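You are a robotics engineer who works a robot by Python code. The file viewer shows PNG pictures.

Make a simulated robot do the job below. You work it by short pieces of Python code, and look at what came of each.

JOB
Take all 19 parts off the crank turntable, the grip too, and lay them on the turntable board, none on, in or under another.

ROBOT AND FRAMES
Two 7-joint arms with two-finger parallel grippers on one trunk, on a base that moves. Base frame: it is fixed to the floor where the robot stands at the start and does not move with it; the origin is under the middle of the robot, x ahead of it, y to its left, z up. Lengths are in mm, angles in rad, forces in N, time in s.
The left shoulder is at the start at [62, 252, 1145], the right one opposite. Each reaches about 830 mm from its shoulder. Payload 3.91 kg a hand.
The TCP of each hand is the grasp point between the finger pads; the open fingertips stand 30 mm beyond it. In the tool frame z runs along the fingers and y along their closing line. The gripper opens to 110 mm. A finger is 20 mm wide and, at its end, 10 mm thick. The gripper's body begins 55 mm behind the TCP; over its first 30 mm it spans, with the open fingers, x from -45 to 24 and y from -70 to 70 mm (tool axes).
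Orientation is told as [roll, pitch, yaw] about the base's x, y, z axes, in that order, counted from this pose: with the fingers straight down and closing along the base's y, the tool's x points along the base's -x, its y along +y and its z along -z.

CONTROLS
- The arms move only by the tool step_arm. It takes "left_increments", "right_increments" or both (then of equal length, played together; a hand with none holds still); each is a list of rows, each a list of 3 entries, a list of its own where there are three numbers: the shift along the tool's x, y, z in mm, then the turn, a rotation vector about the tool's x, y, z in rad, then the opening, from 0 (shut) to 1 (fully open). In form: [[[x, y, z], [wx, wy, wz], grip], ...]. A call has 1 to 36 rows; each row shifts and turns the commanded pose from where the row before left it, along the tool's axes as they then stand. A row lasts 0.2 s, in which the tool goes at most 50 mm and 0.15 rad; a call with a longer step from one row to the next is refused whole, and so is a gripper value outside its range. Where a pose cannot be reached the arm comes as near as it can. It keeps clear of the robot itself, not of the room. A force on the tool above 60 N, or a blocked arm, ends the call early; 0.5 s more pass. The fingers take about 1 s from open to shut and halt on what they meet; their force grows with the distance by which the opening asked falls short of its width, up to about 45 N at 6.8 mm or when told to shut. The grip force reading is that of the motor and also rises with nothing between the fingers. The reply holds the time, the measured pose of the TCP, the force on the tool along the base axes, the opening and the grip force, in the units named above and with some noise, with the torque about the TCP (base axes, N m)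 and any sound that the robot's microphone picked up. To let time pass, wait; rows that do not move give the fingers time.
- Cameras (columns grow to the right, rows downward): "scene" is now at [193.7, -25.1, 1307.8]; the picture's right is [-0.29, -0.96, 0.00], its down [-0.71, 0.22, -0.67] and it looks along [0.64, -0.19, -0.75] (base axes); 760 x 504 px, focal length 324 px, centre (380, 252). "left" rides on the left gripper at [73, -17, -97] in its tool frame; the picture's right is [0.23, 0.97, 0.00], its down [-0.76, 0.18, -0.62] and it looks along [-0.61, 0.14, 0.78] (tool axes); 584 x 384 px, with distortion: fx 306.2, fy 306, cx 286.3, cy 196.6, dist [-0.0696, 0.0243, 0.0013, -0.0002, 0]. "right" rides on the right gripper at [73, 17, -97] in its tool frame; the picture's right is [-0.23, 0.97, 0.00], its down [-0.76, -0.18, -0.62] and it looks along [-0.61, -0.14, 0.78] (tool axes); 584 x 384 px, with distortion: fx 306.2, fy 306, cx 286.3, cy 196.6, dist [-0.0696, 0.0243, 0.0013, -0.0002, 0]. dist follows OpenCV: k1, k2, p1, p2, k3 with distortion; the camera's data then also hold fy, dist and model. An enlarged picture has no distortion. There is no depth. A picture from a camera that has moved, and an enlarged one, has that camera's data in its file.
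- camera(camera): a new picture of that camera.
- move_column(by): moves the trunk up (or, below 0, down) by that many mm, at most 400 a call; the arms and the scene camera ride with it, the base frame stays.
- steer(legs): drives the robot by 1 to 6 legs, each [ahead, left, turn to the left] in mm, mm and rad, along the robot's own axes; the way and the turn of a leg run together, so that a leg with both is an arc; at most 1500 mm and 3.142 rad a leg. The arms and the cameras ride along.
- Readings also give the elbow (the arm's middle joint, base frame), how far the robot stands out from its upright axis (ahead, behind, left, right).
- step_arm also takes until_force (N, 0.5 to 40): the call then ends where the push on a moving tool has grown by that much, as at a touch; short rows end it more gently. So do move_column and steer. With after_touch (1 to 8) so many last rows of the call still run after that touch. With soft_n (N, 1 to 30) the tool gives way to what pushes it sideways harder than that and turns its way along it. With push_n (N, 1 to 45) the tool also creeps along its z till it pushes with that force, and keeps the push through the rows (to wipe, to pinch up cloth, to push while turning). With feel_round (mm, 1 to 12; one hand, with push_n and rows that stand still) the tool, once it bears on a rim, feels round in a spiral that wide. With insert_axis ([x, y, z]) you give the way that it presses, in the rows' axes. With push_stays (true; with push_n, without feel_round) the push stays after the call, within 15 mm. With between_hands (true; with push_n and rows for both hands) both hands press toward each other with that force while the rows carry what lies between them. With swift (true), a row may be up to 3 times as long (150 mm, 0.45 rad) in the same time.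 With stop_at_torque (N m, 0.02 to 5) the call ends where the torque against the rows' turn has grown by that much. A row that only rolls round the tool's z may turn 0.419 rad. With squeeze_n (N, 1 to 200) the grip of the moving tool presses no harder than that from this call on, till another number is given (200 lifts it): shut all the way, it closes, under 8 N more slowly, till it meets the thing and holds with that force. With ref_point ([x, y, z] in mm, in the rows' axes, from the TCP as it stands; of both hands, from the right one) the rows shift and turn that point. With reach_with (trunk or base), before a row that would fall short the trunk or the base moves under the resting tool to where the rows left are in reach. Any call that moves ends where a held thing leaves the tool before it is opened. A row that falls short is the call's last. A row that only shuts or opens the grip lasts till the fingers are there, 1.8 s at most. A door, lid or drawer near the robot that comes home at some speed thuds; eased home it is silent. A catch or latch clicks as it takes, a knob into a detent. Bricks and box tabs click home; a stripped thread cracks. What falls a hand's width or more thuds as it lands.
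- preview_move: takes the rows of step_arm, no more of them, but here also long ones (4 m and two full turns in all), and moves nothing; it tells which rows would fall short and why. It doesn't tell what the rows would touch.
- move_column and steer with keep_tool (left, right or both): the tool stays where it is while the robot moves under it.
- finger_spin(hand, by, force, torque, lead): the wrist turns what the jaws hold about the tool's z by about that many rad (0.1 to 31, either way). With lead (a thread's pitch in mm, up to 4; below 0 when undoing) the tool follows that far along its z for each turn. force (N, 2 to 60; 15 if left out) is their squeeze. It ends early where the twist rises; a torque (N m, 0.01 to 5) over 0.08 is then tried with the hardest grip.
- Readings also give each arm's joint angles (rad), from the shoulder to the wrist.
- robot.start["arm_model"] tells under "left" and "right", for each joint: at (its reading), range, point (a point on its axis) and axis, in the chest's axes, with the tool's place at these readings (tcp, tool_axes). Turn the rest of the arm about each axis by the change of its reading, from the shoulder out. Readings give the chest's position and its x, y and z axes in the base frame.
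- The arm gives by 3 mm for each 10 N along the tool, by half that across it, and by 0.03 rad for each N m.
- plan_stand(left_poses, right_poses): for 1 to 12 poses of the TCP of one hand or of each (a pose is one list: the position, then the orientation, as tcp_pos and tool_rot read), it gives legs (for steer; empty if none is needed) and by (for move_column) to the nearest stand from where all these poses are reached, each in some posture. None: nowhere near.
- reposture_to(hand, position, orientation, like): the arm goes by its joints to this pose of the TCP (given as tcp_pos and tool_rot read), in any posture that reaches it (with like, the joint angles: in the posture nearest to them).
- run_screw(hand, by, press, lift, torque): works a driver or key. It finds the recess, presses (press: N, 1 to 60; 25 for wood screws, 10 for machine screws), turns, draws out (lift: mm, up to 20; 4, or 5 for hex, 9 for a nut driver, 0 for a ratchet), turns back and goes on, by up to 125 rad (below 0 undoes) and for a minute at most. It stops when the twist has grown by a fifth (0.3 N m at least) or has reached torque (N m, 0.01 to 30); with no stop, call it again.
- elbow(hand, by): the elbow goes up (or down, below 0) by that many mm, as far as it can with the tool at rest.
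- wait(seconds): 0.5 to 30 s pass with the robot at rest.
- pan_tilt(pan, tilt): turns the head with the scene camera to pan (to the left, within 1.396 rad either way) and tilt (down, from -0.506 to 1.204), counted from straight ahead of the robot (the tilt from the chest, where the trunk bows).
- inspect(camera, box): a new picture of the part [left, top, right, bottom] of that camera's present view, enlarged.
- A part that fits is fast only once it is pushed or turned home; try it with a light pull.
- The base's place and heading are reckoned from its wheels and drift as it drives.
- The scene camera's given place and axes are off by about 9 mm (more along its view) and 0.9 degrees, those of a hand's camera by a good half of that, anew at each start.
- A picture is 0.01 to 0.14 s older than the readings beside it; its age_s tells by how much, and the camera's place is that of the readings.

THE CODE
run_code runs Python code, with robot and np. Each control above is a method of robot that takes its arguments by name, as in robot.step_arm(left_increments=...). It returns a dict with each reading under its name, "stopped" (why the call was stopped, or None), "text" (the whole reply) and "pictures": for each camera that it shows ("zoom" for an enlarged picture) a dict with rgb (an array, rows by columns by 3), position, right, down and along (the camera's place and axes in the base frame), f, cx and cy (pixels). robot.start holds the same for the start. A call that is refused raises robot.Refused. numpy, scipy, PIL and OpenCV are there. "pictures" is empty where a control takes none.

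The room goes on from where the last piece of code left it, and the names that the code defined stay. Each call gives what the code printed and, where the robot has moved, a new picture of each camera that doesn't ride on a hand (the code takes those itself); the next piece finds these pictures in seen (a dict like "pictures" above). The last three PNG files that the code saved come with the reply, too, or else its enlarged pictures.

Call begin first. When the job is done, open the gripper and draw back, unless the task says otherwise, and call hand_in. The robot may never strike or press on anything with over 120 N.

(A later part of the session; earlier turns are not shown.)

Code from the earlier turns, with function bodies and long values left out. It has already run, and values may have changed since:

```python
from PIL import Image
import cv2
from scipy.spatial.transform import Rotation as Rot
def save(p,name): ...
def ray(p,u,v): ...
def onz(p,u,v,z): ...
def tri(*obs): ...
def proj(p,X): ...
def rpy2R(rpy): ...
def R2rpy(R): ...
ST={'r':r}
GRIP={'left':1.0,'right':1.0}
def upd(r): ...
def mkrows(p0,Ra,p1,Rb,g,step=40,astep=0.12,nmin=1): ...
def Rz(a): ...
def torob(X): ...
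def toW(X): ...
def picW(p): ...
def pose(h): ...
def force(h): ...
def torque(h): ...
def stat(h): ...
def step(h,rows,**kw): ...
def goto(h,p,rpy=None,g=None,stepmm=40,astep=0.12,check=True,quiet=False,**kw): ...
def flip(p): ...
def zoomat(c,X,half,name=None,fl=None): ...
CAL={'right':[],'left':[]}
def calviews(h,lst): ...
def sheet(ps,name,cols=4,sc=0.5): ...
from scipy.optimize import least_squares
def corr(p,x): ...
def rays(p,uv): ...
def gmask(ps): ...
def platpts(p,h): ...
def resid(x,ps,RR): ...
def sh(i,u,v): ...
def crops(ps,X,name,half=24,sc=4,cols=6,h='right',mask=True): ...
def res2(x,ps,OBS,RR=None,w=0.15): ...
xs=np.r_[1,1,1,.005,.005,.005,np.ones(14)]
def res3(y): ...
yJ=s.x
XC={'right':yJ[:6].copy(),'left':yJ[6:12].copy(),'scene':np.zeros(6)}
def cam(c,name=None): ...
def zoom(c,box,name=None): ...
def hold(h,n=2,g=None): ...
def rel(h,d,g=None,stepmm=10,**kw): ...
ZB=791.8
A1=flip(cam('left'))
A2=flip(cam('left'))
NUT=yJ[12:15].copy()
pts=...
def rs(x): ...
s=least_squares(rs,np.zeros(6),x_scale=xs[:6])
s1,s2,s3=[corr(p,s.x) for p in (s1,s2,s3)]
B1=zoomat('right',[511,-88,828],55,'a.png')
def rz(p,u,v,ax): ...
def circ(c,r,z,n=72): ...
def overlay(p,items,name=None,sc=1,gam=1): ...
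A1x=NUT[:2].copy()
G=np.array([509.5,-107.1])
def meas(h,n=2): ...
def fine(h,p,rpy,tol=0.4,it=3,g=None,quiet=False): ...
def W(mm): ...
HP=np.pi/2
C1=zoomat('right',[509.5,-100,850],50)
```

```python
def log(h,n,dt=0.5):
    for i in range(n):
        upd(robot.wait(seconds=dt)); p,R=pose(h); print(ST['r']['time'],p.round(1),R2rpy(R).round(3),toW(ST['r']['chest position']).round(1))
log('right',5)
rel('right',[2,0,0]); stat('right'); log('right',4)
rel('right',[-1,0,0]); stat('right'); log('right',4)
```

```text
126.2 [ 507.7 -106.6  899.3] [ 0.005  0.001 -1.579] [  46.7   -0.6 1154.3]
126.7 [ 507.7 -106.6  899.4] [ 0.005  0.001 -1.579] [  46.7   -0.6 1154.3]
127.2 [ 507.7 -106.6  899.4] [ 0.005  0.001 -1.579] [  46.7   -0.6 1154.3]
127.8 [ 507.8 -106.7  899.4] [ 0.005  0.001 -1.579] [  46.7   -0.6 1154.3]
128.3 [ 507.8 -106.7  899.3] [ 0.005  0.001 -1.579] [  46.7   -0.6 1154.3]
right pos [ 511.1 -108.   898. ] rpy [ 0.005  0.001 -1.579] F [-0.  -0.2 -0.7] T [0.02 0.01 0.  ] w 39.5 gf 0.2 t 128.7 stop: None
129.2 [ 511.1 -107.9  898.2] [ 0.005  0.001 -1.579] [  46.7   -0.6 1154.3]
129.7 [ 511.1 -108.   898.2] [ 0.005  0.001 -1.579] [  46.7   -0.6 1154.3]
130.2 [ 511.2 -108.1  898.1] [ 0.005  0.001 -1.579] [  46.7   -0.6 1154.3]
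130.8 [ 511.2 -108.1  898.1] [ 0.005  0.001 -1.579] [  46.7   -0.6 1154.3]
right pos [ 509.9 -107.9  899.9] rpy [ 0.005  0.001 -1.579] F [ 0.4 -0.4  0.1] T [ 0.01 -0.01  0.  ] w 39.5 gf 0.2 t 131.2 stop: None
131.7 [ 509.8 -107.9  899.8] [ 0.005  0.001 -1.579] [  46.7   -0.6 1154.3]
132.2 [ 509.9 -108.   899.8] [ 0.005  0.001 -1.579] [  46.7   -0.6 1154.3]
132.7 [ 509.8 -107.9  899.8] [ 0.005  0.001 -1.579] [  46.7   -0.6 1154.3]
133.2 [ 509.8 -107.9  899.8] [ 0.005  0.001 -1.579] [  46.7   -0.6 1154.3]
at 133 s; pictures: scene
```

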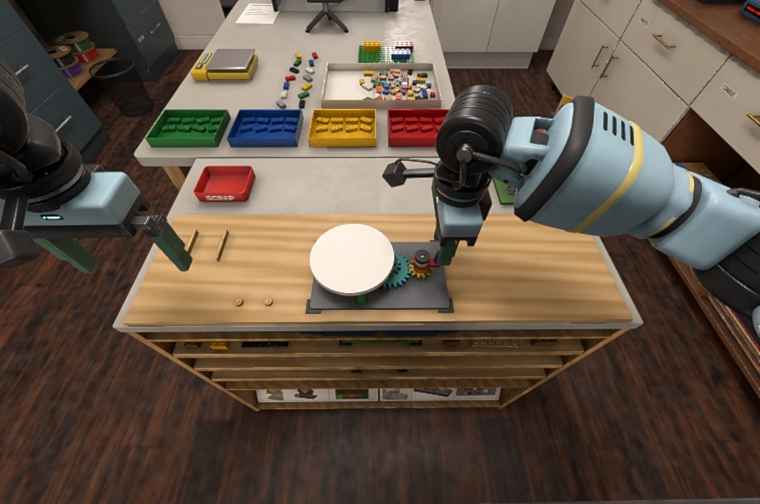

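```python
CMD={h:pose(h) for h in('left','right')}
def integ(h,rows):
    p,R=CMD[h]; p=p.copy();R=R.copy()
    for d,w,g in rows: p=p+R@np.array(d); R=R@Rot.from_rotvec(w).as_matrix()
    CMD[h]=(p,R)
def blend(h,k=0.35):
    p,R=CMD[h];pm,Rm=pose(h)
    if np.linalg.norm(pm-p)>6: k=1
    CMD[h]=(p+k*(pm-p),R@Rot.from_rotvec(k*Rot.from_matrix(R.T@Rm).as_rotvec()).as_matrix())
def step(h,rows,**kw):
    r=upd(robot.step_arm(**{h+'_increments':rows},**kw)); GRIP[h]=rows[-1][2]
    if r['stopped'] or any(k in kw for k in('soft_n','push_n','ref_point')): CMD[h]=pose(h)
    else: integ(h,rows)
    return r
def goto(h,p,rpy=None,g=None,stepmm=40,astep=0.12,check=True,quiet=False,bl=0.35,**kw):
    p0,Ra=CMD[h]; Rb=Ra if rpy is None else (rpy if np.ndim(rpy)==2 else rpy2R(rpy))
    g=GRIP[h] if g is None else g
    rows=mkrows(p0,Ra,np.array(p,float),Rb,g,stepmm,astep)
    if check:
        t=robot.preview_move(**{h+'_increments':rows[:36]})['text']
        if not t.startswith('every row is in reach'):
            print('PREVIEW:',t); raise RuntimeError('not in reach')
    for i in range(0,len(rows),36):
        r=step(h,rows[i:i+36],**kw)
        if r['stopped']: break
    if bl and not r['stopped']: blend(h,bl)
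    if not quiet or r['stopped']: stat(h)
    return r
def fine(h,p,rpy=None,tol=0.7,it=5,g=None,quiet=False):
    p=np.array(p,float)
    for k in range(it):
        r=goto(h,p,rpy,g,stepmm=15,check=False,quiet=True,bl=0)
        if r['stopped']: break
        hold(h,2); e=pose(h)[0]-p; 
        if np.linalg.norm(e[:2])<tol and abs(e[2])<tol*1.2: blend(h,0.3); break
        blend(h,0.5)
    if not quiet: stat(h)
def rel(h,d,g=None,stepmm=10,**kw):
    p,R=CMD[h]; d=np.array(d,float); n=max(1,int(np.ceil(np.linalg.norm(d)/stepmm-1e-6)))
    return step(h,[[(R.T@d/n).tolist(),[0,0,0],GRIP[h] if g is None else g]]*n,**kw)
def grip(h,sq):
    r=step(h,[[[0,0,0],[0,0,0],0.]],squeeze_n=sq); hold(h,3); stat(h)
G=np.array([510.2,-107.3])
fine('right',[*G,885],[0,0,-HP])
fine('right',[*G,872],[0,0,-HP])
grip('right',15)
```

```text
right pos [ 510.3 -107.7  884.5] rpy [-0.001 -0.004 -1.573] F [0.1 1.  0.2] T [-0.01 -0.    0.02] w 39.5 gf 0.0 t 135.4 stop: None
right pos [ 510.  -107.1  872.3] rpy [-0.001 -0.004 -1.573] F [-0.4  0.3  0.2] T [ 0.    0.   -0.01] w 39.5 gf 0.0 t 136.5 stop: None
right pos [ 510.  -107.1  871.6] rpy [-0.001 -0.004 -1.573] F [ 0.   0.8 -1.4] T [ 0.02  0.03 -0.04] w 15.5 gf 13.1 t 139.4 stop: None
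at 139 s; pictures: scene
```

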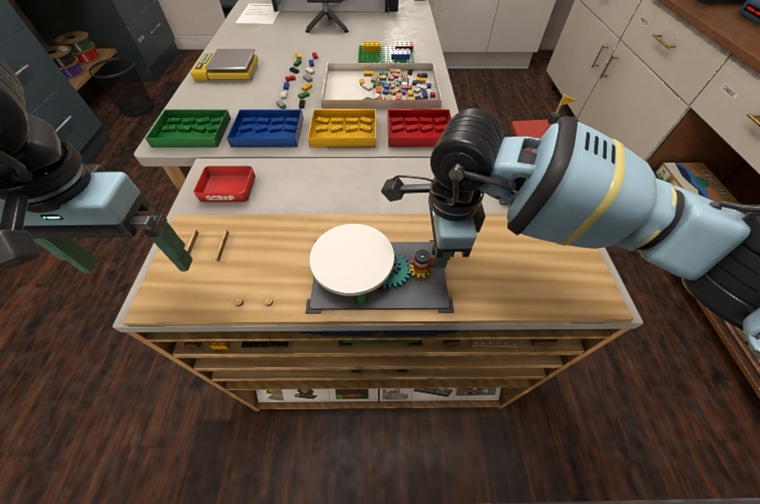

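```python
def pull(h,n,d=1.0,lim=4.0,verbose=True):
    for i in range(n):
        p,R=CMD[h]
        r=step(h,[[(R.T@np.array([0,0,d])).tolist(),[0,0,0],GRIP[h]]]+[[[0,0,0],[0,0,0],GRIP[h]]]*3)
        F=force(h)
        if verbose: print(pose(h)[0].round(1),F.round(1),torque(h).round(2),r[h+'_gripper_width'],r['stopped'] or '', r.get('sound',''))
        if F[2]<-lim or r['stopped']: return False
    return True
pull('right',6)
z=zoomat('scene',[511,-60,820],110,'a.png')
print(ST['r']['text'])
```

```text
[ 510.  -107.1  872.2] [-1.1  0.3  0.4] [-0.06 -0.    0.  ] 15.5  
[ 510.2 -107.   873.3] [-0.4 -0.3  0.2] [-0.03 -0.   -0.01] 15.5  
[ 509.2 -106.8  873.2] [-0.3  1.2 -1.5] [-0.03 -0.02  0.02] 15.5  
[ 509.2 -106.6  873.6] [ 0.3  1.1 -1.5] [-0.02  0.02 -0.01] 15.5  
[ 509.2 -106.5  876.2] [-0.1  1.  -3.2] [ 0.01 -0.01  0.01] 15.4  
[ 509.9 -104.9  877.3] [ 0.2  0.5 -3.2] [-0.01 -0.    0.  ] 15.5  
time: 144.8
left_tcp_pos: [712.6, 267.2, 977.2]
left_tool_rot: [-0.007, 0.005, -0.349]
left_contact_force: [0.1, -0.5, 0.1]
left_mean force: [-0.14, -0.11, -0.16]
left_torque: [0.04, 0.02, -0.01]
left_gripper_width: 110.1
left_grip_force: 0.1
left_joint angles: [2.358, 1.1, -1.895, 2.091, -1.445, 1.473, -2.183]
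left_elbow: [605.0, 559.6, 1194.6]
right_tcp_pos: [645.5, -138.8, 877.3]
right_tool_rot: [-0.003, -0.004, -1.923]
right_contact_force: [0.4, 0.4, -3.2]
right_mean force: [0.54, 1.68, -3.71]
right_torque: [-0.01, 0.0, 0.0]
right_gripper_width: 15.5
right_grip_force: 13.2
right_joint angles: [1.651, 0.456, -1.306, 1.665, -1.895, 1.695, -0.422]
right_elbow: [408.6, -338.0, 1039.1]
right joints allow a turn about the tool's z of: [3.491, -2.618]
trunk travel left (down, up): [-408.0, 106.0]
robot x, y, heading: [202.6, 135.0, -0.35]
stands out: [563.0, 287.0, 608.0, 443.0]
chest position: [246.4, 118.0, 1154.2]
chest axes: [[0.8449, -0.307, -0.4381], [0.3415, 0.9399, -0.0001], [0.4118, -0.1495, 0.8989]]
head pan, tilt: [0.0, 0.949]
stops so far: 2
at 145 s; pictures: scene, a.png
```

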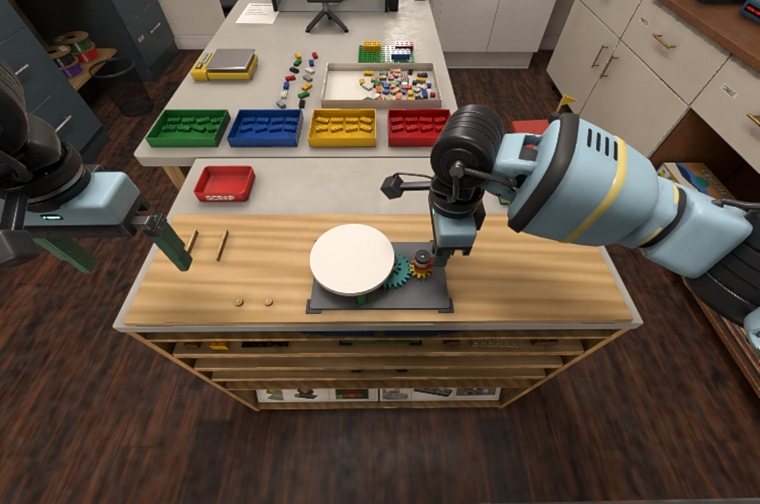

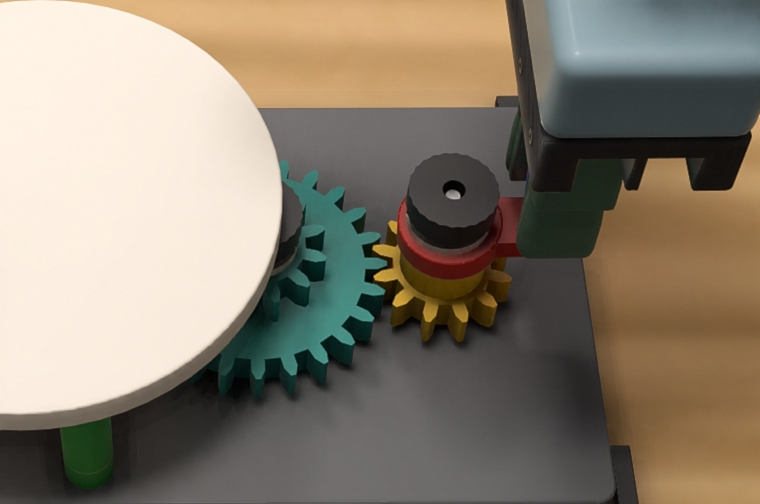

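```python
pull('right',6,d=-1,lim=6)
z=zoomat('scene',[511,0,820],160,'a.png')
```

```text
[ 510.  -104.8  876.8] [-1.5  0.6 -1.5] [0.03 0.03 0.01] 15.4  
[ 509.6 -106.1  875.7] [-0.2  2.2 -0.7] [ 0.06 -0.01  0.  ] 15.4  
[ 510.5 -106.7  873.5] [-0.2  2.7  0.2] [ 0.09 -0.01  0.  ] 15.4  
[ 510.3 -107.9  873.2] [0.4 0.1 0.3] [0.04 0.   0.05] 15.4  
[ 510.3 -107.1  872.8] [-0.  -0.8  1.6] [ 0.01 -0.03  0.04] 15.4  
[ 510.1 -106.9  872.3] [-0.4 -1.   2.2] [0.01 0.   0.01] 15.4
at 150 s; pictures: scene, a.png
```

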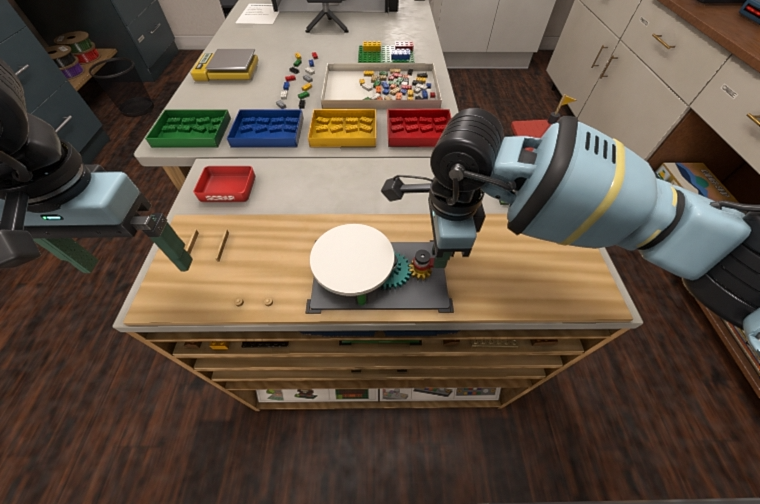

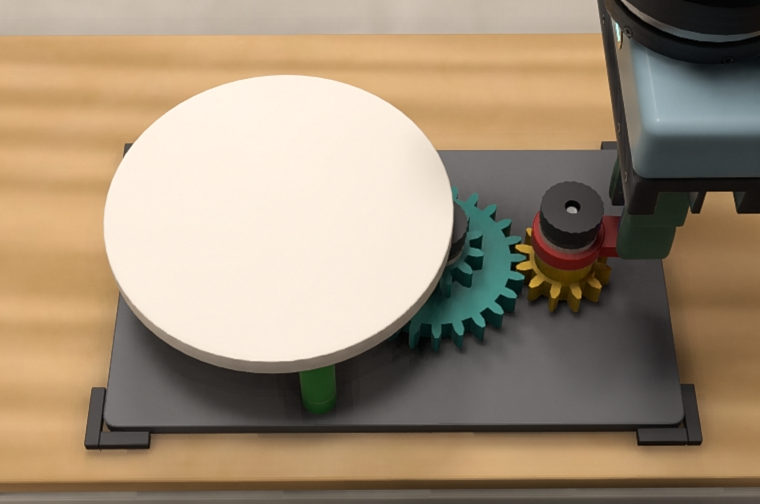

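```python
def roll_to(h,dyaw,g=None):
    n=int(np.ceil(abs(dyaw)/0.35)); return step(h,[[[0,0,0],[0,0,-dyaw/n],GRIP[h] if g is None else g]]*n)
hold('right',4,g=W(36)); stat('right')
rel('right',[0,0,45],stepmm=15)
roll_to('right',-np.pi); stat('right'); print(ST['r']['right_joint angles'])
goto('left',[480,230,980],[0,0,0],g=W(30),quiet=True)
roll_to('left',1.5*np.pi); stat('left'); print(ST['r']['left_joint angles'])
goto('left',[511,60,930],[0,0,-HP])
print(ST['r']['left_joint angles'])
```

```text
right pos [ 509.4 -106.8  870.3] rpy [-0.001 -0.005 -1.573] F [-0.3  0.1  0.7] T [-0.02 -0.03 -0.01] w 36.1 gf 0.0 t 151.4 stop: None
right pos [ 510.7 -106.6  916.5] rpy [-0.003 -0.001  1.567] F [-0.1 -0.3 -0.5] T [ 0.04 -0.03 -0.02] w 36.1 gf 0.0 t 154.7 stop: None
[1.67, 0.447, -1.21, 1.695, -1.873, 1.801, 2.731]
left pos [477.8 231.2 981.8] rpy [-0.002 -0.003 -1.567] F [-0.4  1.   0.5] T [ 0.02  0.02 -0.01] w 30.1 gf 0.1 t 159.2 stop: None
[2.522, 0.77, -2.15, 1.923, -1.295, 1.26, 2.58]
left pos [509.1  58.8 934.4] rpy [-0.002 -0.002 -1.567] F [0.4 0.  0.1] T [-0.02  0.    0.  ] w 30.1 gf 0.1 t 160.7 stop: None
[2.353, 0.272, -2.065, 1.613, -1.246, 1.173, 2.768]
at 161 s; pictures: scene
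```

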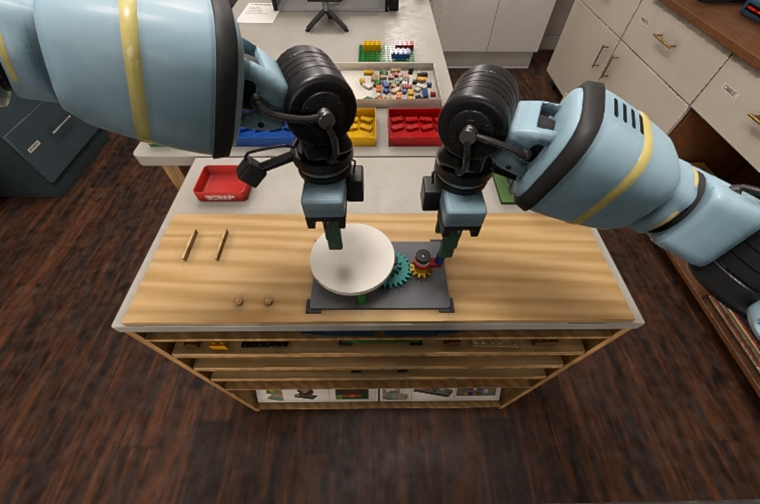

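```python
fine('left',[511,24,892],[0,0,-HP])
rel('left',[0,0,-16],stepmm=1.5,until_force=4); hold('left',3); stat('left')
C1=zoomat('right',[509.5,-100,850],50)
overlay(C1,[circ(G,8,837),circ(G,8,857),circ(NUT,12.5,852),circ(NUT,15,837)],'a.png')
```

```text
left pos [511.2  24.5 892.3] rpy [-0.002 -0.002 -1.569] F [-0.4 -0.5  0.1] T [-0.01 -0.01  0.02] w 30.1 gf 0.0 t 163.4 stop: None
left pos [509.5  24.5 882.7] rpy [-0.002 -0.002 -1.569] F [ 0.8  0.4 -0.1] T [ 0.02 -0.   -0.01] w 30.1 gf 0.5 t 166.4 stop: None
at 166 s; pictures: scene, a.png
```

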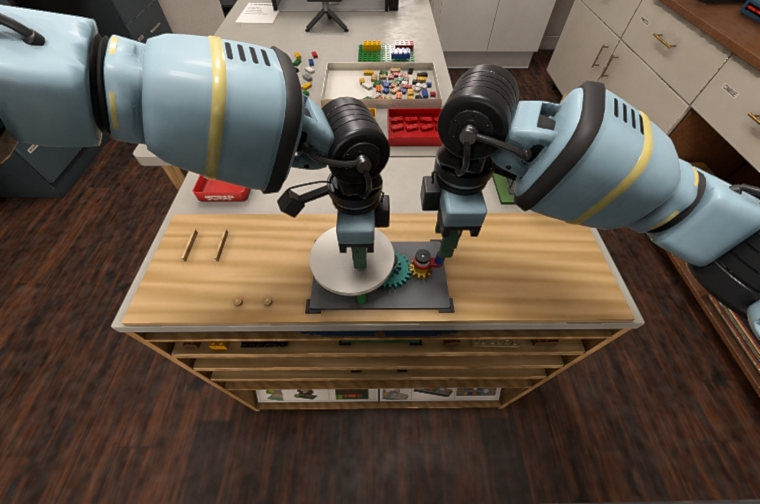

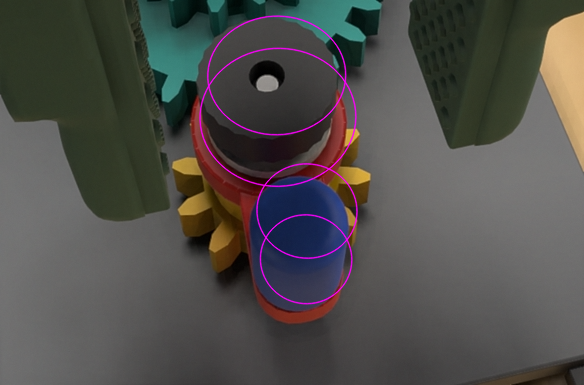

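```python
print(onz(C1,266,74,852),onz(C1,300,224,857),onz(C1,299,265,837))
G=onz(C1,299,265,837)[:2]*.5+onz(C1,300,224,857)[:2]*.5
fine('right',[*G,885],[0,0,HP])
fine('right',[*G,871],[0,0,HP])
r=step('left',[[[0,0,0],[0,0,0],GRIP['left']]]*8,push_n=22,push_stays=True); stat('left')
grip('right',35); stat('left')
```

```text
[509.453 -78.258 852.   ] [ 508.638 -109.533  857.   ] [ 508.78  -108.373  837.   ]
right pos [ 509.2 -109.5  884.9] rpy [-0.002 -0.002  1.571] F [-0.4  0.5 -0.2] T [ 0.   -0.01 -0.01] w 36.1 gf 0.1 t 171.8 stop: None
right pos [ 508.8 -109.9  870.5] rpy [ 0.004 -0.004  1.569] F [ 0.5 -0.4 -0.1] T [-0.04  0.02  0.01] w 36.1 gf 0.0 t 176.8 stop: None
left pos [510.4  24.8 883.5] rpy [ 0.003  0.002 -1.573] F [-2.5  2.4 23.4] T [ 0.13  0.24 -0.03] w 30.1 gf 0.1 t 178.6 stop: None
right pos [ 509.5 -109.2  871.6] rpy [-0.003 -0.003  1.572] F [-0.7  0.6  0.5] T [-0.01  0.03  0.01] w 14.8 gf 30.8 t 181.2 stop: None
left pos [510.5  24.9 883.5] rpy [ 0.003  0.002 -1.573] F [-1.4  0.7 22.9] T [ 0.1   0.17 -0.01] w 30.1 gf 0.0 t 181.2 stop: None
at 181 s; pictures: scene
```

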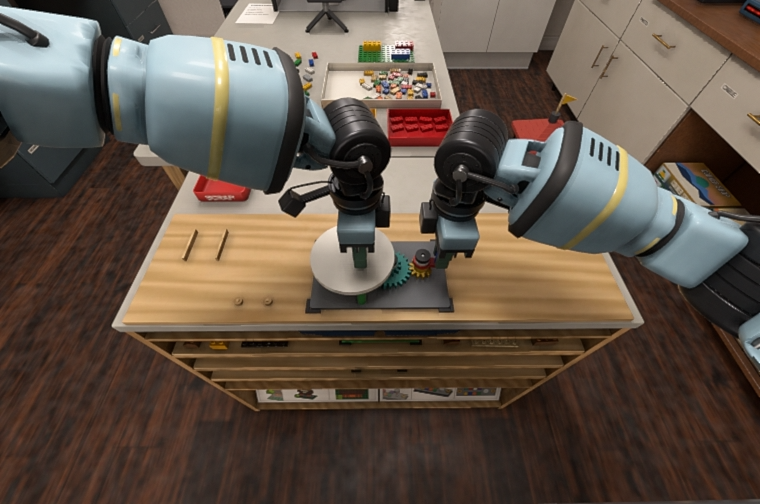

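```python
print(pull('right',10,lim=13)); stat('left')
z=zoomat('right',[509,-100,840],50,'a.png')
print(ST['r']['text'][-300:])
```

```text
[ 509.6 -109.2  871.6] [-0.7 -0.1  0.7] [ 0.02 -0.    0.  ] 14.8  
[ 509.5 -109.2  872. ] [-0.9  1.1  0. ] [-0.04 -0.03  0.02] 14.8  
[ 508.9 -110.3  871.3] [-0.5 -0.6 -1.9] [-0.08  0.01  0.03] 14.8  
[ 510.3 -109.5  872.6] [-1.3  0.4 -2. ] [-0.06  0.02  0.03] 14.8  
[ 509.8 -108.6  872.6] [-0.8  0.5 -3.1] [-0.11  0.02  0.03] 14.8  
[ 509.4 -109.1  872.8] [-0.7  1.8 -4.7] [-0.09  0.03  0.03] 14.8  
[ 509.  -110.3  877.4] [-0.9 -0.3  0.6] [-0.01 -0.03 -0.01] 14.8  
[ 508.7 -109.4  878.9] [-0.3  0.4  0.3] [ 0.01 -0.01 -0.03] 14.8  
[ 509.  -109.2  879.5] [0.2 1.3 0.2] [-0.01  0.02 -0.01] 14.8  
[ 508.9 -109.1  880.2] [-0.5  0.8  0.1] [0.   0.   0.01] 14.8  
True
left pos [510.9  24.7 883.5] rpy [ 0.005  0.002 -1.573] F [-0.8  0.9 21.8] T [ 0.11  0.16 -0.03] w 30.1 gf 0.1 t 190.2 stop: None
k travel left (down, up): [-406.0, 109.0]
robot x, y, heading: [202.6, 135.0, -0.35]
stands out: [563.0, 290.0, 351.0, 446.0]
chest position: [244.8, 117.3, 1151.4]
chest axes: [[0.8437, -0.3066, -0.4406], [0.3415, 0.9399, 0.0], [0.4141, -0.1505, 0.8977]]
head pan, tilt: [0.0, 0.949]
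stops so far: 2
at 190 s; pictures: scene, a.png
```

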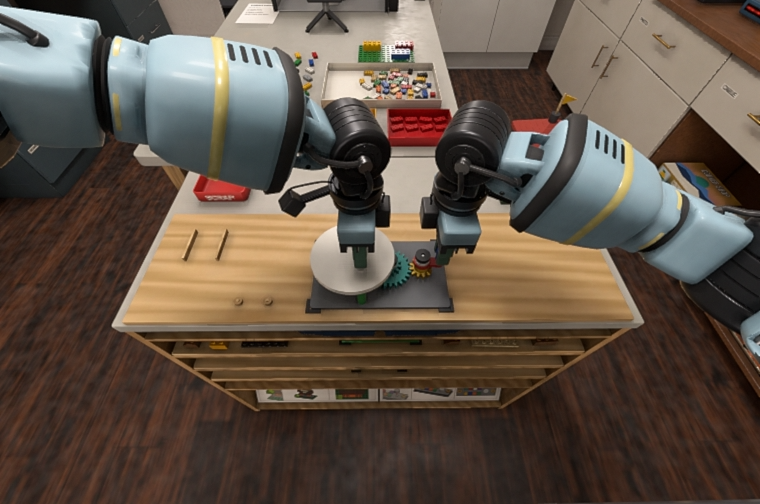

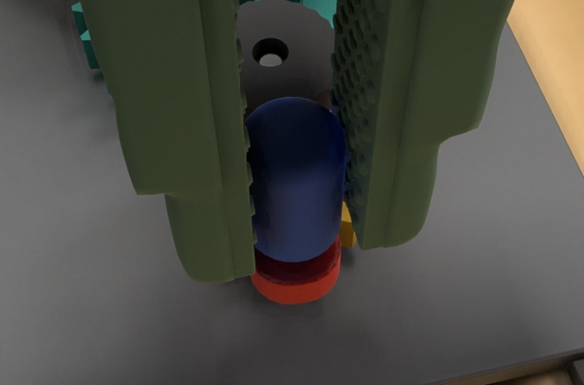

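```python
rel('right',[0,0,20],stepmm=2,until_force=5); stat('right')
rel('right',[0,0,20],stepmm=10); stat('right')
z=zoomat('right',[509,-100,840],50,'a.png')
rel('left',[0,0,25],stepmm=5); CMD['left']=pose('left'); stat('left')
z=zoomat('scene',[509,-100,850],60,'b.png')
```

```text
right pos [ 507.6 -110.3  899.4] rpy [-0.004 -0.004  1.57 ] F [ 0.1 -0.3 -0.1] T [-0.01 -0.01  0.02] w 14.8 gf 30.5 t 192.5 stop: None
right pos [ 508.2 -109.7  917.9] rpy [-0.005 -0.002  1.568] F [-0.2  0.   0. ] T [0.   0.02 0.02] w 14.8 gf 31.2 t 193.3 stop: None
left pos [509.9  24.1 897.9] rpy [ 0.003  0.004 -1.575] F [-0.2 -0.1 -0.1] T [ 0.04 -0.01 -0.01] w 30.1 gf 0.1 t 194.7 stop: None
at 195 s; pictures: scene, a.png, b.png
```

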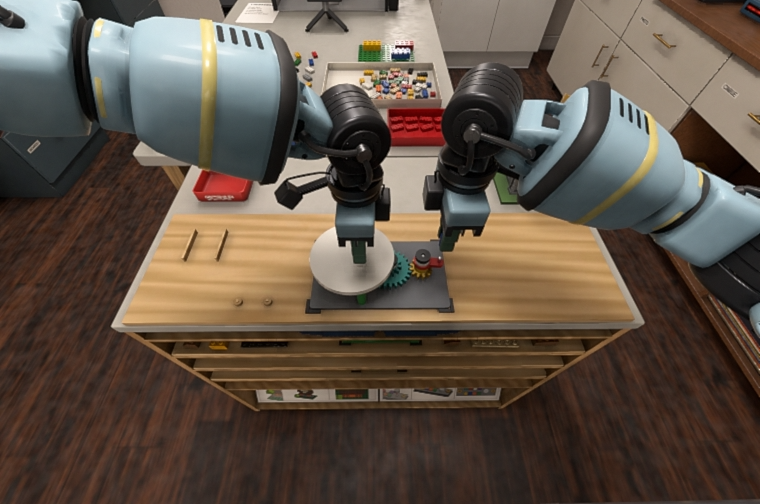

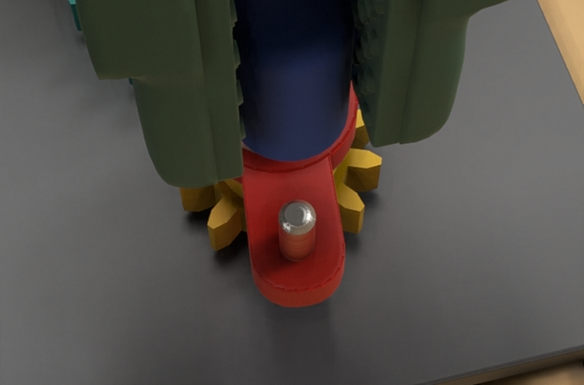

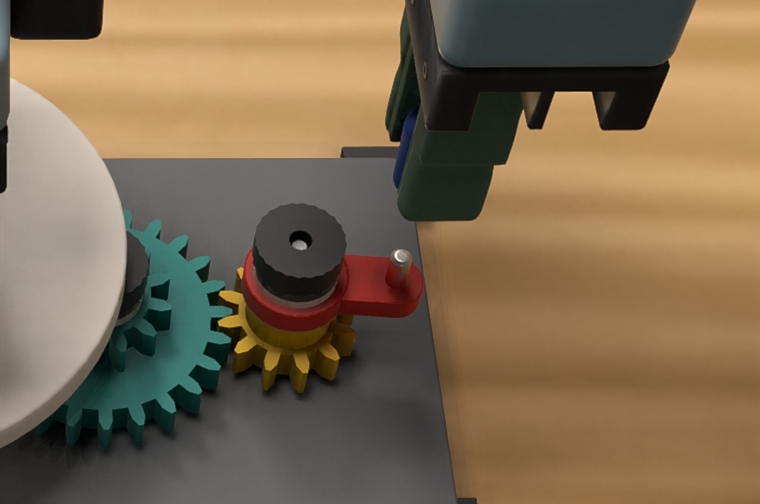

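```python
PLACED={}
def place(h,name,xy,drop,yaw,zsafe=920,openby=12,zb=None,f=2.0,R=None):
    # drop: part's bottom below the TCP
    zb=ZB if zb is None else zb
    rpy=[0,0,yaw] if R is None else R
    p=CMD[h][0]
    if p[2]<zsafe-3: goto(h,[p[0],p[1],zsafe],quiet=True,check=False,bl=0)
    goto(h,[*xy,max(zsafe,p[2])],rpy,quiet=True)
    goto(h,[*xy,zb+drop+20],rpy,quiet=True)
    fine(h,[*xy,zb+drop+6],rpy,tol=1.5,it=2,quiet=True)
    r=rel(h,[0,0,-11],stepmm=0.7,until_force=f); stat(h)
    print('expected touch at',round(zb+drop,1))
    PLACED[name]=np.array(xy,float)
    return r
def release(h,openby=12,up=60):
    w=ST['r'][h+'_gripper_width']
    hold(h,2,g=W(w+4)); hold(h,3,g=W(w+openby)); stat(h)
    rel(h,[0,0,min(30,up)],stepmm=6)
    if up>30: rel(h,[0,0,up-30],stepmm=25)
goto('left',[500,200,960],quiet=True)
place('right','grip',[525,-390],34.6,HP)
```

```text
right pos [ 523.9 -386.9  827.8] rpy [-0.002  0.003  1.571] F [ 0.5 -0.4  0.5] T [0.06 0.   0.01] w 14.8 gf 31.5 t 204.6 stop: stopped in row 10 (right hand): the force on the tool changed by as much as was asked; the commanded pose now lies on the row's line, as far along as the tool got
expected touch at 826.4
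at 205 s; pictures: scene
```

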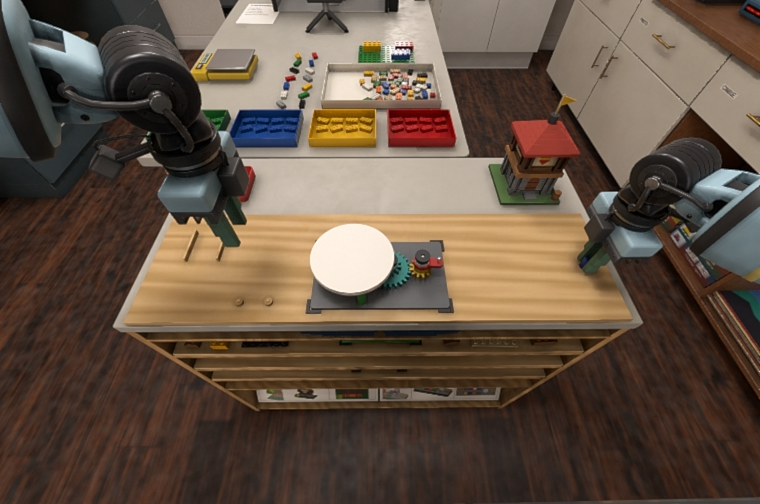

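```python
release('right',up=90)
z=zoomat('right',[524,-387,800],50,'a.png')
goto('right',[509.5,-78.3,930],[0,0,HP],g=W(45),quiet=True)
roll_to('right',np.pi*0.75)
goto('right',[510,-78.3,905],[0,0,-HP],g=W(45)); hold('right',2)
C1=zoomat('right',[510,-78,845],40)
overlay(C1,[circ(NUT,12.5,852),circ(NUT,15,837)],'b.png')
print(ST['r']['right_joint angles'])
```

```text
right pos [ 523.9 -386.9  827.7] rpy [-0.002  0.003  1.571] F [-0.2  0.3 -0.3] T [-0.04  0.02 -0.02] w 27.0 gf 0.1 t 206.1 stop: None
right pos [510.8 -79.8 904.6] rpy [-0.008  0.004 -1.567] F [-0.4 -0.   0.8] T [-0.02 -0.01  0.  ] w 44.8 gf 0.1 t 214.1 stop: None
[1.812, 0.407, -1.435, 1.635, -1.756, 1.632, -0.361]
at 215 s; pictures: scene, a.png, b.png
```

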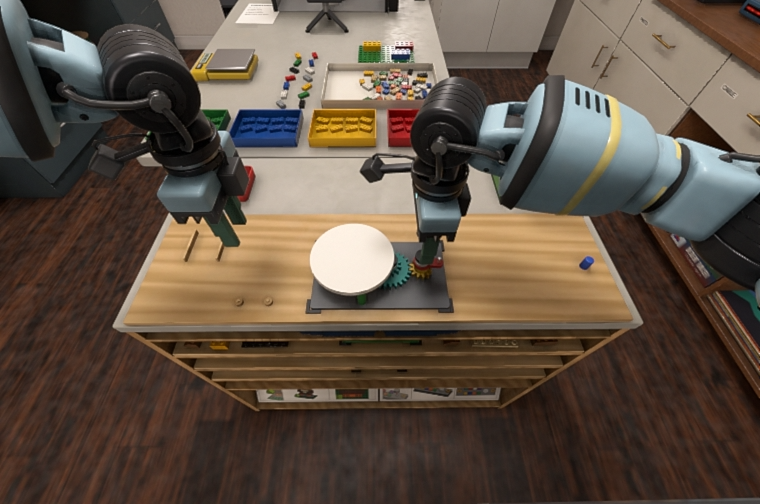

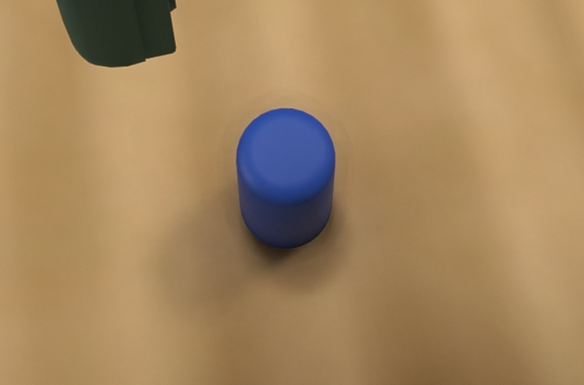

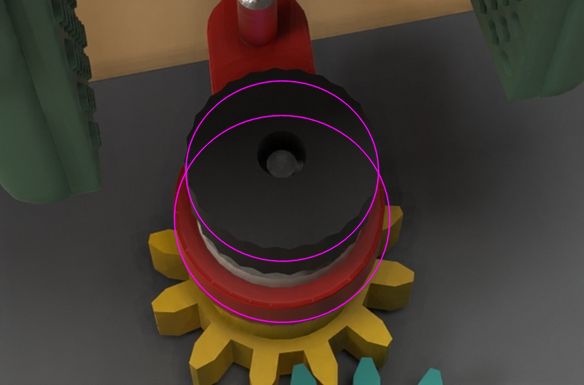

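```python
XC['right'][0]-=0.8
print(onz(C1,282,155,852.7))
zs=zoomat('scene',[509,-100,850],60)
N1=np.array([510.4,-79.3])
fine('right',[*N1,885],[0,0,-HP-0.8],g=W(35))
fine('right',[*N1,874.5],[0,0,-HP-0.8])
grip('right',20)
def twist(h,dyaw,n,dz=0,verbose=True,**kw):
    for i in range(n):
        r=step(h,[[[0,0,-dz/n],[0,0,-dyaw/n],GRIP[h]]]+[[[0,0,0],[0,0,0],GRIP[h]]]*2,**kw)
        if verbose: stat(h)
        if r['stopped']: break
twist('right',0.6,4,stop_at_torque=0.4)
z=zoomat('right',[510,-78,845],40,'a.png')
```

```text
[511.02  -79.518 852.7  ]
right pos [510.4 -80.  884. ] rpy [-0.002  0.    -2.37 ] F [-0.8  0.8  0.2] T [-0.01 -0.03  0.01] w 35.1 gf 0.2 t 221.0 stop: None
right pos [510.7 -79.1 875. ] rpy [-0.002  0.    -2.37 ] F [-0.5 -0.4  0. ] T [-0.02 -0.02 -0.01] w 35.1 gf 0.0 t 224.8 stop: None
right pos [508.6 -78.9 874.4] rpy [ 0.007  0.007 -2.373] F [ 1.9 -2.5 -0.1] T [-0.05 -0.05  0.04] w 24.4 gf 16.7 t 226.7 stop: None
right pos [508.9 -78.9 874.3] rpy [ 0.004  0.002 -2.231] F [-0.3 -0.  -0.2] T [ 0.01  0.01 -0.23] w 24.4 gf 17.6 t 227.8 stop: None
right pos [509.1 -78.7 874.3] rpy [ 0.005  0.001 -2.076] F [-0.3  0.2  0.2] T [ 0.02 -0.   -0.14] w 24.6 gf 19.1 t 228.5 stop: None
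right pos [509.1 -78.8 874.3] rpy [ 0.003  0.    -1.925] F [ 0.1 -0.8 -0.1] T [ 0.01  0.01 -0.04] w 24.4 gf 16.7 t 229.2 stop: None
right pos [512.5 -78.  874.7] rpy [ 0.004  0.003 -1.782] F [0.6 1.7 0.2] T [ 0.05 -0.   -0.23] w 24.3 gf 16.7 t 229.9 stop: None
at 230 s; pictures: scene, a.png
```

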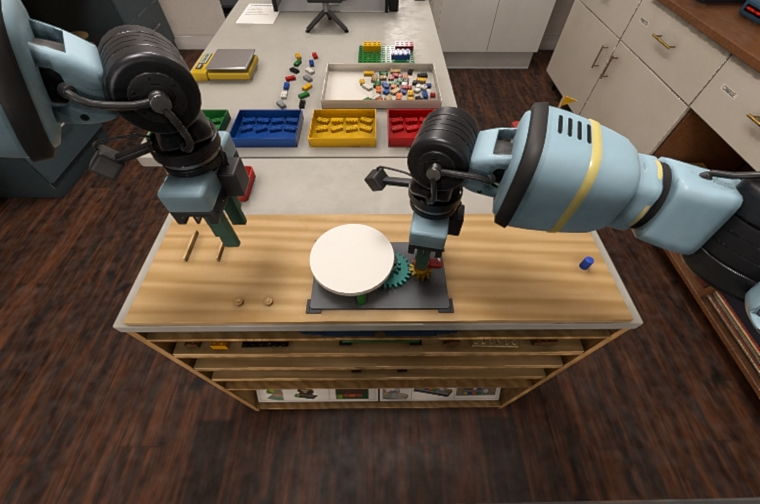

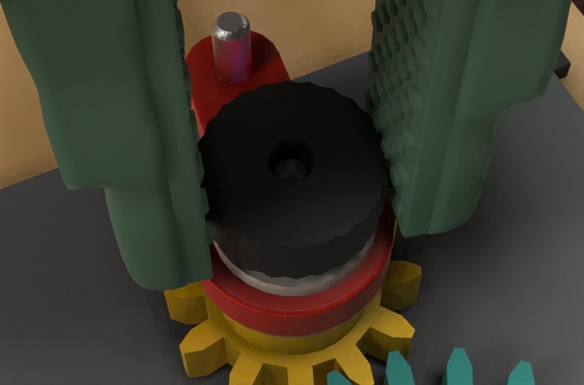

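```python
hold('right',4,g=W(36))
rel('right',[0,0,40],stepmm=15)
roll_to('right',-(1.5*np.pi-1.78)); 
goto('right',[511,-79,905],[0,0,HP]); hold('right',2)
goto('left',[511,45,920],[0,0,-HP],quiet=True)
def press(h,xy,ztop,yaw,n=22):
    fine(h,[*xy,ztop+30+7],[0,0,yaw],tol=1.5,it=2,quiet=True)
    rel(h,[0,0,-12],stepmm=1.5,until_force=4); stat(h)
    step(h,[[[0,0,0],[0,0,0],GRIP[h]]]*8,push_n=n,push_stays=True); stat(h)
press('left',[511,42],852.7,-HP)
C1=zoomat('right',[510,-78,845],40)
overlay(C1,[circ(N1,12.5,852.7),circ(N1,15,837)],'a.png')
```

```text
right pos [512.6 -78.3 904.4] rpy [-0.002  0.003  1.568] F [ 1.3  0.5 -0.3] T [ 0.03 -0.02 -0.01] w 36.2 gf 0.0 t 234.9 stop: None
left pos [510.4  43.1 883.7] rpy [ 0.003 -0.006 -1.575] F [-0.8  0.1  0.8] T [-0.04  0.01 -0.02] w 30.1 gf 0.4 t 241.0 stop: stopped in row 6 (left hand): the force on the tool changed by as much as was asked; the commanded pose now lies on the row's line, as far along as the tool got
left pos [511.   42.9 883.3] rpy [ 0.005 -0.006 -1.574] F [-2.8  3.4 21.3] T [0.16 0.2  0.  ] w 30.1 gf 1.3 t 242.8 stop: None
at 243 s; pictures: scene, a.png
```

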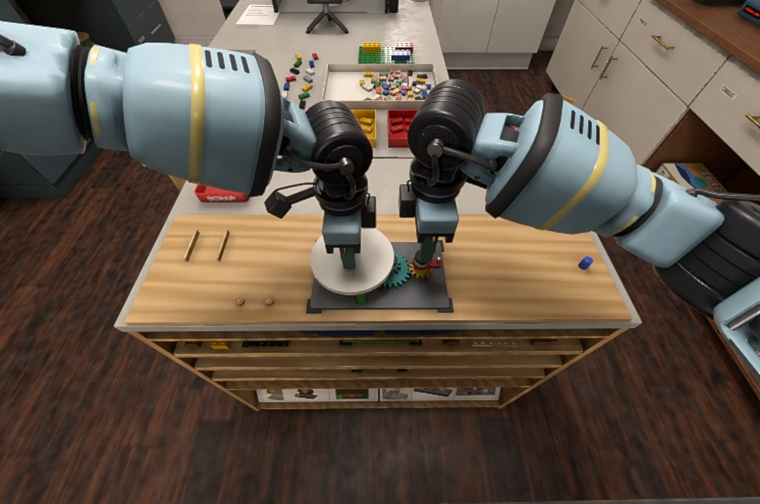

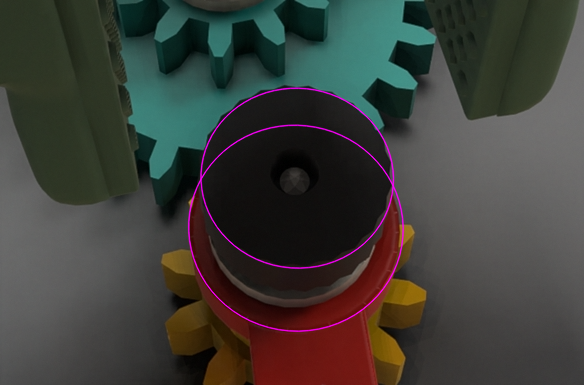

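```python
N1=onz(C1,295,175,852.7)[:2]; print(N1)
fine('right',[*N1,885],[0,0,HP],quiet=True)
fine('right',[*N1,874],[0,0,HP])
grip('right',35)
print(pull('right',12,lim=13)); stat('left')
z=zoomat('right',[509,-79,840],50,'a.png')
```

```text
[510.145 -79.5  ]
right pos [509.5 -79.6 873.6] rpy [ 0.001 -0.005  1.573] F [-0.4 -0.1 -0.1] T [ 0.06 -0.02 -0.02] w 36.2 gf 0.1 t 251.1 stop: None
right pos [511.4 -77.9 874.4] rpy [-0.001  0.002  1.571] F [ 2.6 -0.2  0.4] T [ 0.02 -0.11  0.01] w 24.6 gf 31.3 t 252.7 stop: None
[511.4 -77.9 874.4] [ 2.6  1.6 -2.1] [ 0.01 -0.09  0.  ] 24.6  
[511.4 -77.9 874.4] [ 2.6  1.3 -4.7] [ 0.01 -0.1   0.03] 24.6  
[511.4 -77.9 874.4] [ 3.5  0.4 -5.8] [ 0.03 -0.15  0.  ] 24.6  
[511.5 -77.9 874.4] [  0.4   1.8 -10.5] [ 0.05 -0.07 -0.03] 24.6  
[511.5 -77.8 874.7] [  1.9   1.  -13.3] [ 0.01 -0.11 -0.03] 24.6  
False
left pos [510.6  41.6 883.1] rpy [ 0.002 -0.006 -1.574] F [-3.7  1.7 22.8] T [0.08 0.19 0.02] w 30.1 gf 0.7 t 257.2 stop: None
at 257 s; pictures: scene, a.png
```

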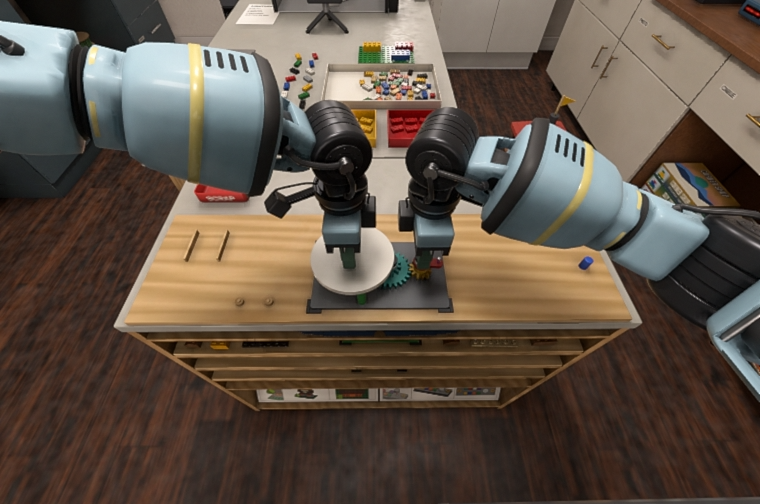

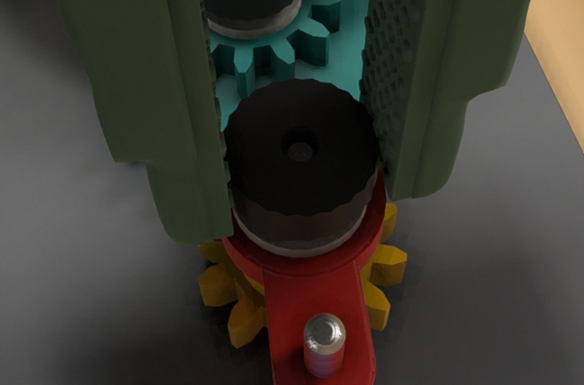

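```python
rel('right',[0,0,-4.5],stepmm=1.5); hold('right',3); stat('right')
grip('right',200)
za=zoomat('right',[510,-79,848],22,'a.png')
twist('right',0.3,6,stop_at_torque=0.6); stat('left')
zb=zoomat('right',[510,-79,848],22,'b.png')
```

```text
right pos [511.4 -78.  874.4] rpy [0.    0.004 1.57 ] F [ 2.2 -0.7  0.1] T [-0.   -0.08  0.  ] w 24.6 gf 31.3 t 258.7 stop: None
right pos [511.4 -78.  874.4] rpy [-0.002  0.002  1.57 ] F [ 3.2 -0.4  0.5] T [-0.03 -0.01 -0.03] w 24.2 gf 43.8 t 259.9 stop: None
right pos [511.3 -78.  874.4] rpy [-0.004  0.001  1.608] F [ 3.  -0.5 -0.5] T [-0.03 -0.02 -0.33] w 24.2 gf 44.8 t 261.0 stop: None
right pos [511.4 -78.  874.4] rpy [-0.003  0.001  1.66 ] F [-0.7 -0.2  0. ] T [-0.03 -0.02 -0.29] w 24.2 gf 44.3 t 261.7 stop: None
right pos [511.3 -78.  874.4] rpy [-0.004 -0.001  1.713] F [1.5 0.1 0.2] T [ 0.01  0.05 -0.24] w 24.2 gf 44.3 t 262.4 stop: None
right pos [511.3 -78.  874.4] rpy [-0.003  0.002  1.759] F [1.3 0.3 1.1] T [ 0.    0.02 -0.2 ] w 24.2 gf 44.5 t 263.1 stop: None
right pos [511.2 -78.  874.4] rpy [-0.004  0.005  1.813] F [4.  0.6 0.2] T [-0.03  0.06 -0.15] w 24.2 gf 44.6 t 263.8 stop: None
right pos [511.3 -77.9 874.4] rpy [-0.002  0.004  1.863] F [ 2.9 -0.1  0.2] T [ 0.02  0.01 -0.15] w 24.2 gf 43.9 t 264.5 stop: None
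left pos [510.4  41.5 883. ] rpy [ 0.004 -0.006 -1.574] F [-1.6  1.9 22.7] T [ 0.11  0.17 -0.04] w 30.1 gf 0.6 t 264.5 stop: None
at 265 s; pictures: scene, a.png, b.png
```

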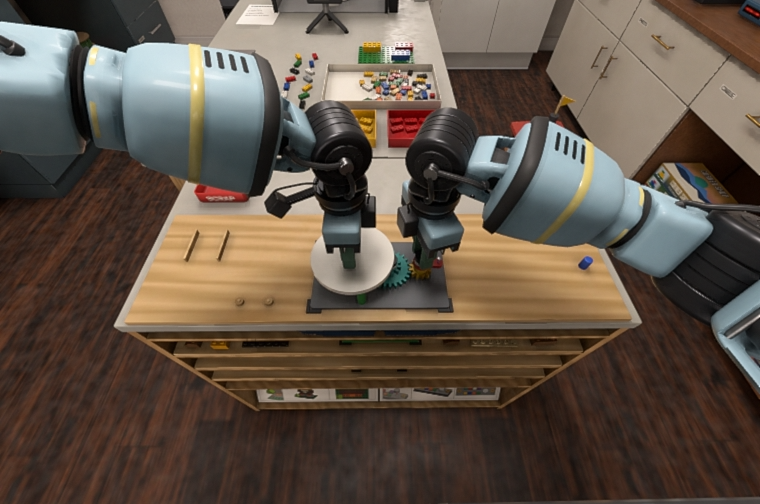

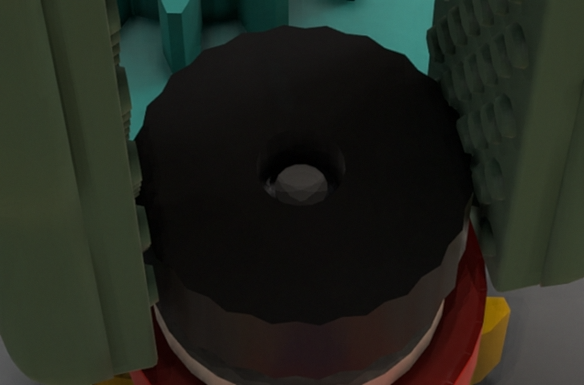

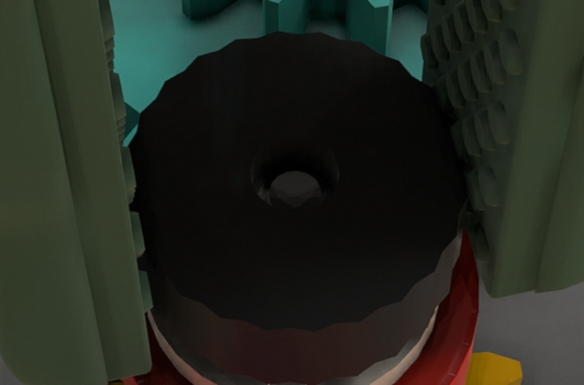

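```python
def unpress(h,up=40):
    rel(h,[0,0,15],stepmm=5); CMD[h]=pose(h); rel(h,[0,0,up],stepmm=20)
unpress('left'); goto('left',[480,230,970],quiet=True)
twist('right',0.5,4); 
hold('right',4,g=W(34))
rel('right',[0,0,15],stepmm=8)
roll_to('right',-(2*np.pi-2.36-2.3)*-1)
goto('right',[*N1,890],[0,0,-2.3]); print(ST['r']['right_joint angles'])
```

```text
right pos [511.4 -77.8 874.5] rpy [0.001 0.005 1.992] F [-1.  -3.4  4. ] T [-0.01  0.03 -0.07] w 24.2 gf 44.3 t 268.6 stop: None
right pos [511.2 -77.7 874.5] rpy [0.001 0.007 2.114] F [-1.  -3.7  3.1] T [-0.    0.01 -0.02] w 24.2 gf 44.4 t 269.3 stop: None
right pos [511.3 -77.8 874.5] rpy [0.002 0.004 2.241] F [-2.4 -1.9  3.9] T [-0.04  0.01 -0.03] w 24.2 gf 44.3 t 270.0 stop: None
right pos [511.3 -77.8 874.5] rpy [0.    0.001 2.369] F [-2.5 -0.2  0.4] T [0.   0.02 0.03] w 24.2 gf 44.1 t 270.7 stop: None
right pos [510.9 -77.3 890. ] rpy [ 0.004 -0.006 -2.297] F [-0.   0.6  0.8] T [ 0.   -0.01  0.02] w 34.3 gf 0.0 t 275.2 stop: None
[1.773, 0.396, -1.44, 1.623, -1.799, 1.621, 0.361]
at 275 s; pictures: scene
```

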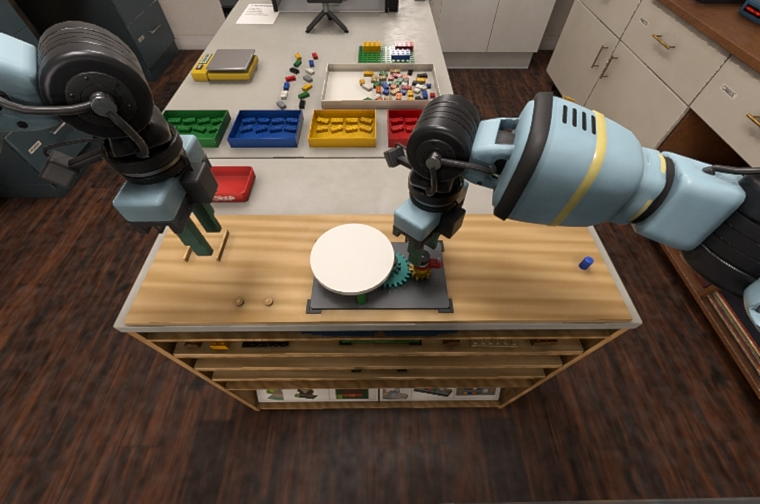

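```python
roll_to('left',-1.5*np.pi,g=1.0)
goto('left',[400,100,950],[0,-0.4,-0.4],quiet=True)
goto('left',[375,15,860],[0,-0.7,-0.55]); hold('left',3); print(ST['r']['left_joint angles'])
N1=np.array([510.8,-79.0])
fine('right',[*N1,877.5],[0,0,-2.3])
O1=zoomat('left',[511,-85,845],40,'a.png')
def spin(h,by,lead,force=10,**kw):
    r=upd(robot.finger_spin(hand=h,by=by,force=force,lead=lead,**kw)); CMD[h]=pose(h); GRIP[h]=W(r[h+'_gripper_width'])
    print([l for l in r['text'].split('\n') if not l.startswith(('left_','right_','chest','head','stands','robot x','trunk','stops so'))]); stat(h); return r
spin('right',-6.28,-1.0)
O2=zoomat('left',[511,-85,845],40,'b.png')
```

```text
left pos [375.8  13.  858.9] rpy [ 0.    -0.697 -0.546] F [-0.3  0.3  0.4] T [-0.01 -0.    0.  ] w 109.7 gf 0.2 t 281.7 stop: None
[1.892, 0.393, -2.009, 2.342, -2.723, 1.321, -1.471]
right pos [510.6 -79.  877.8] rpy [-0.001  0.003 -2.298] F [-0.6 -0.6  0.9] T [ 0.01  0.   -0.01] w 34.3 gf 0.1 t 287.5 stop: None
['time: 320.5', 'fingers rolled: -6.283', 'strokes: 4']
right pos [511.4 -78.5 880. ] rpy [ 0.    -0.007 -2.306] F [-0.9  0.4 -0.1] T [ 0.   -0.01 -0.02] w 38.8 gf 0.1 t 320.5 stop: None
at 321 s; pictures: scene, a.png, b.png
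```

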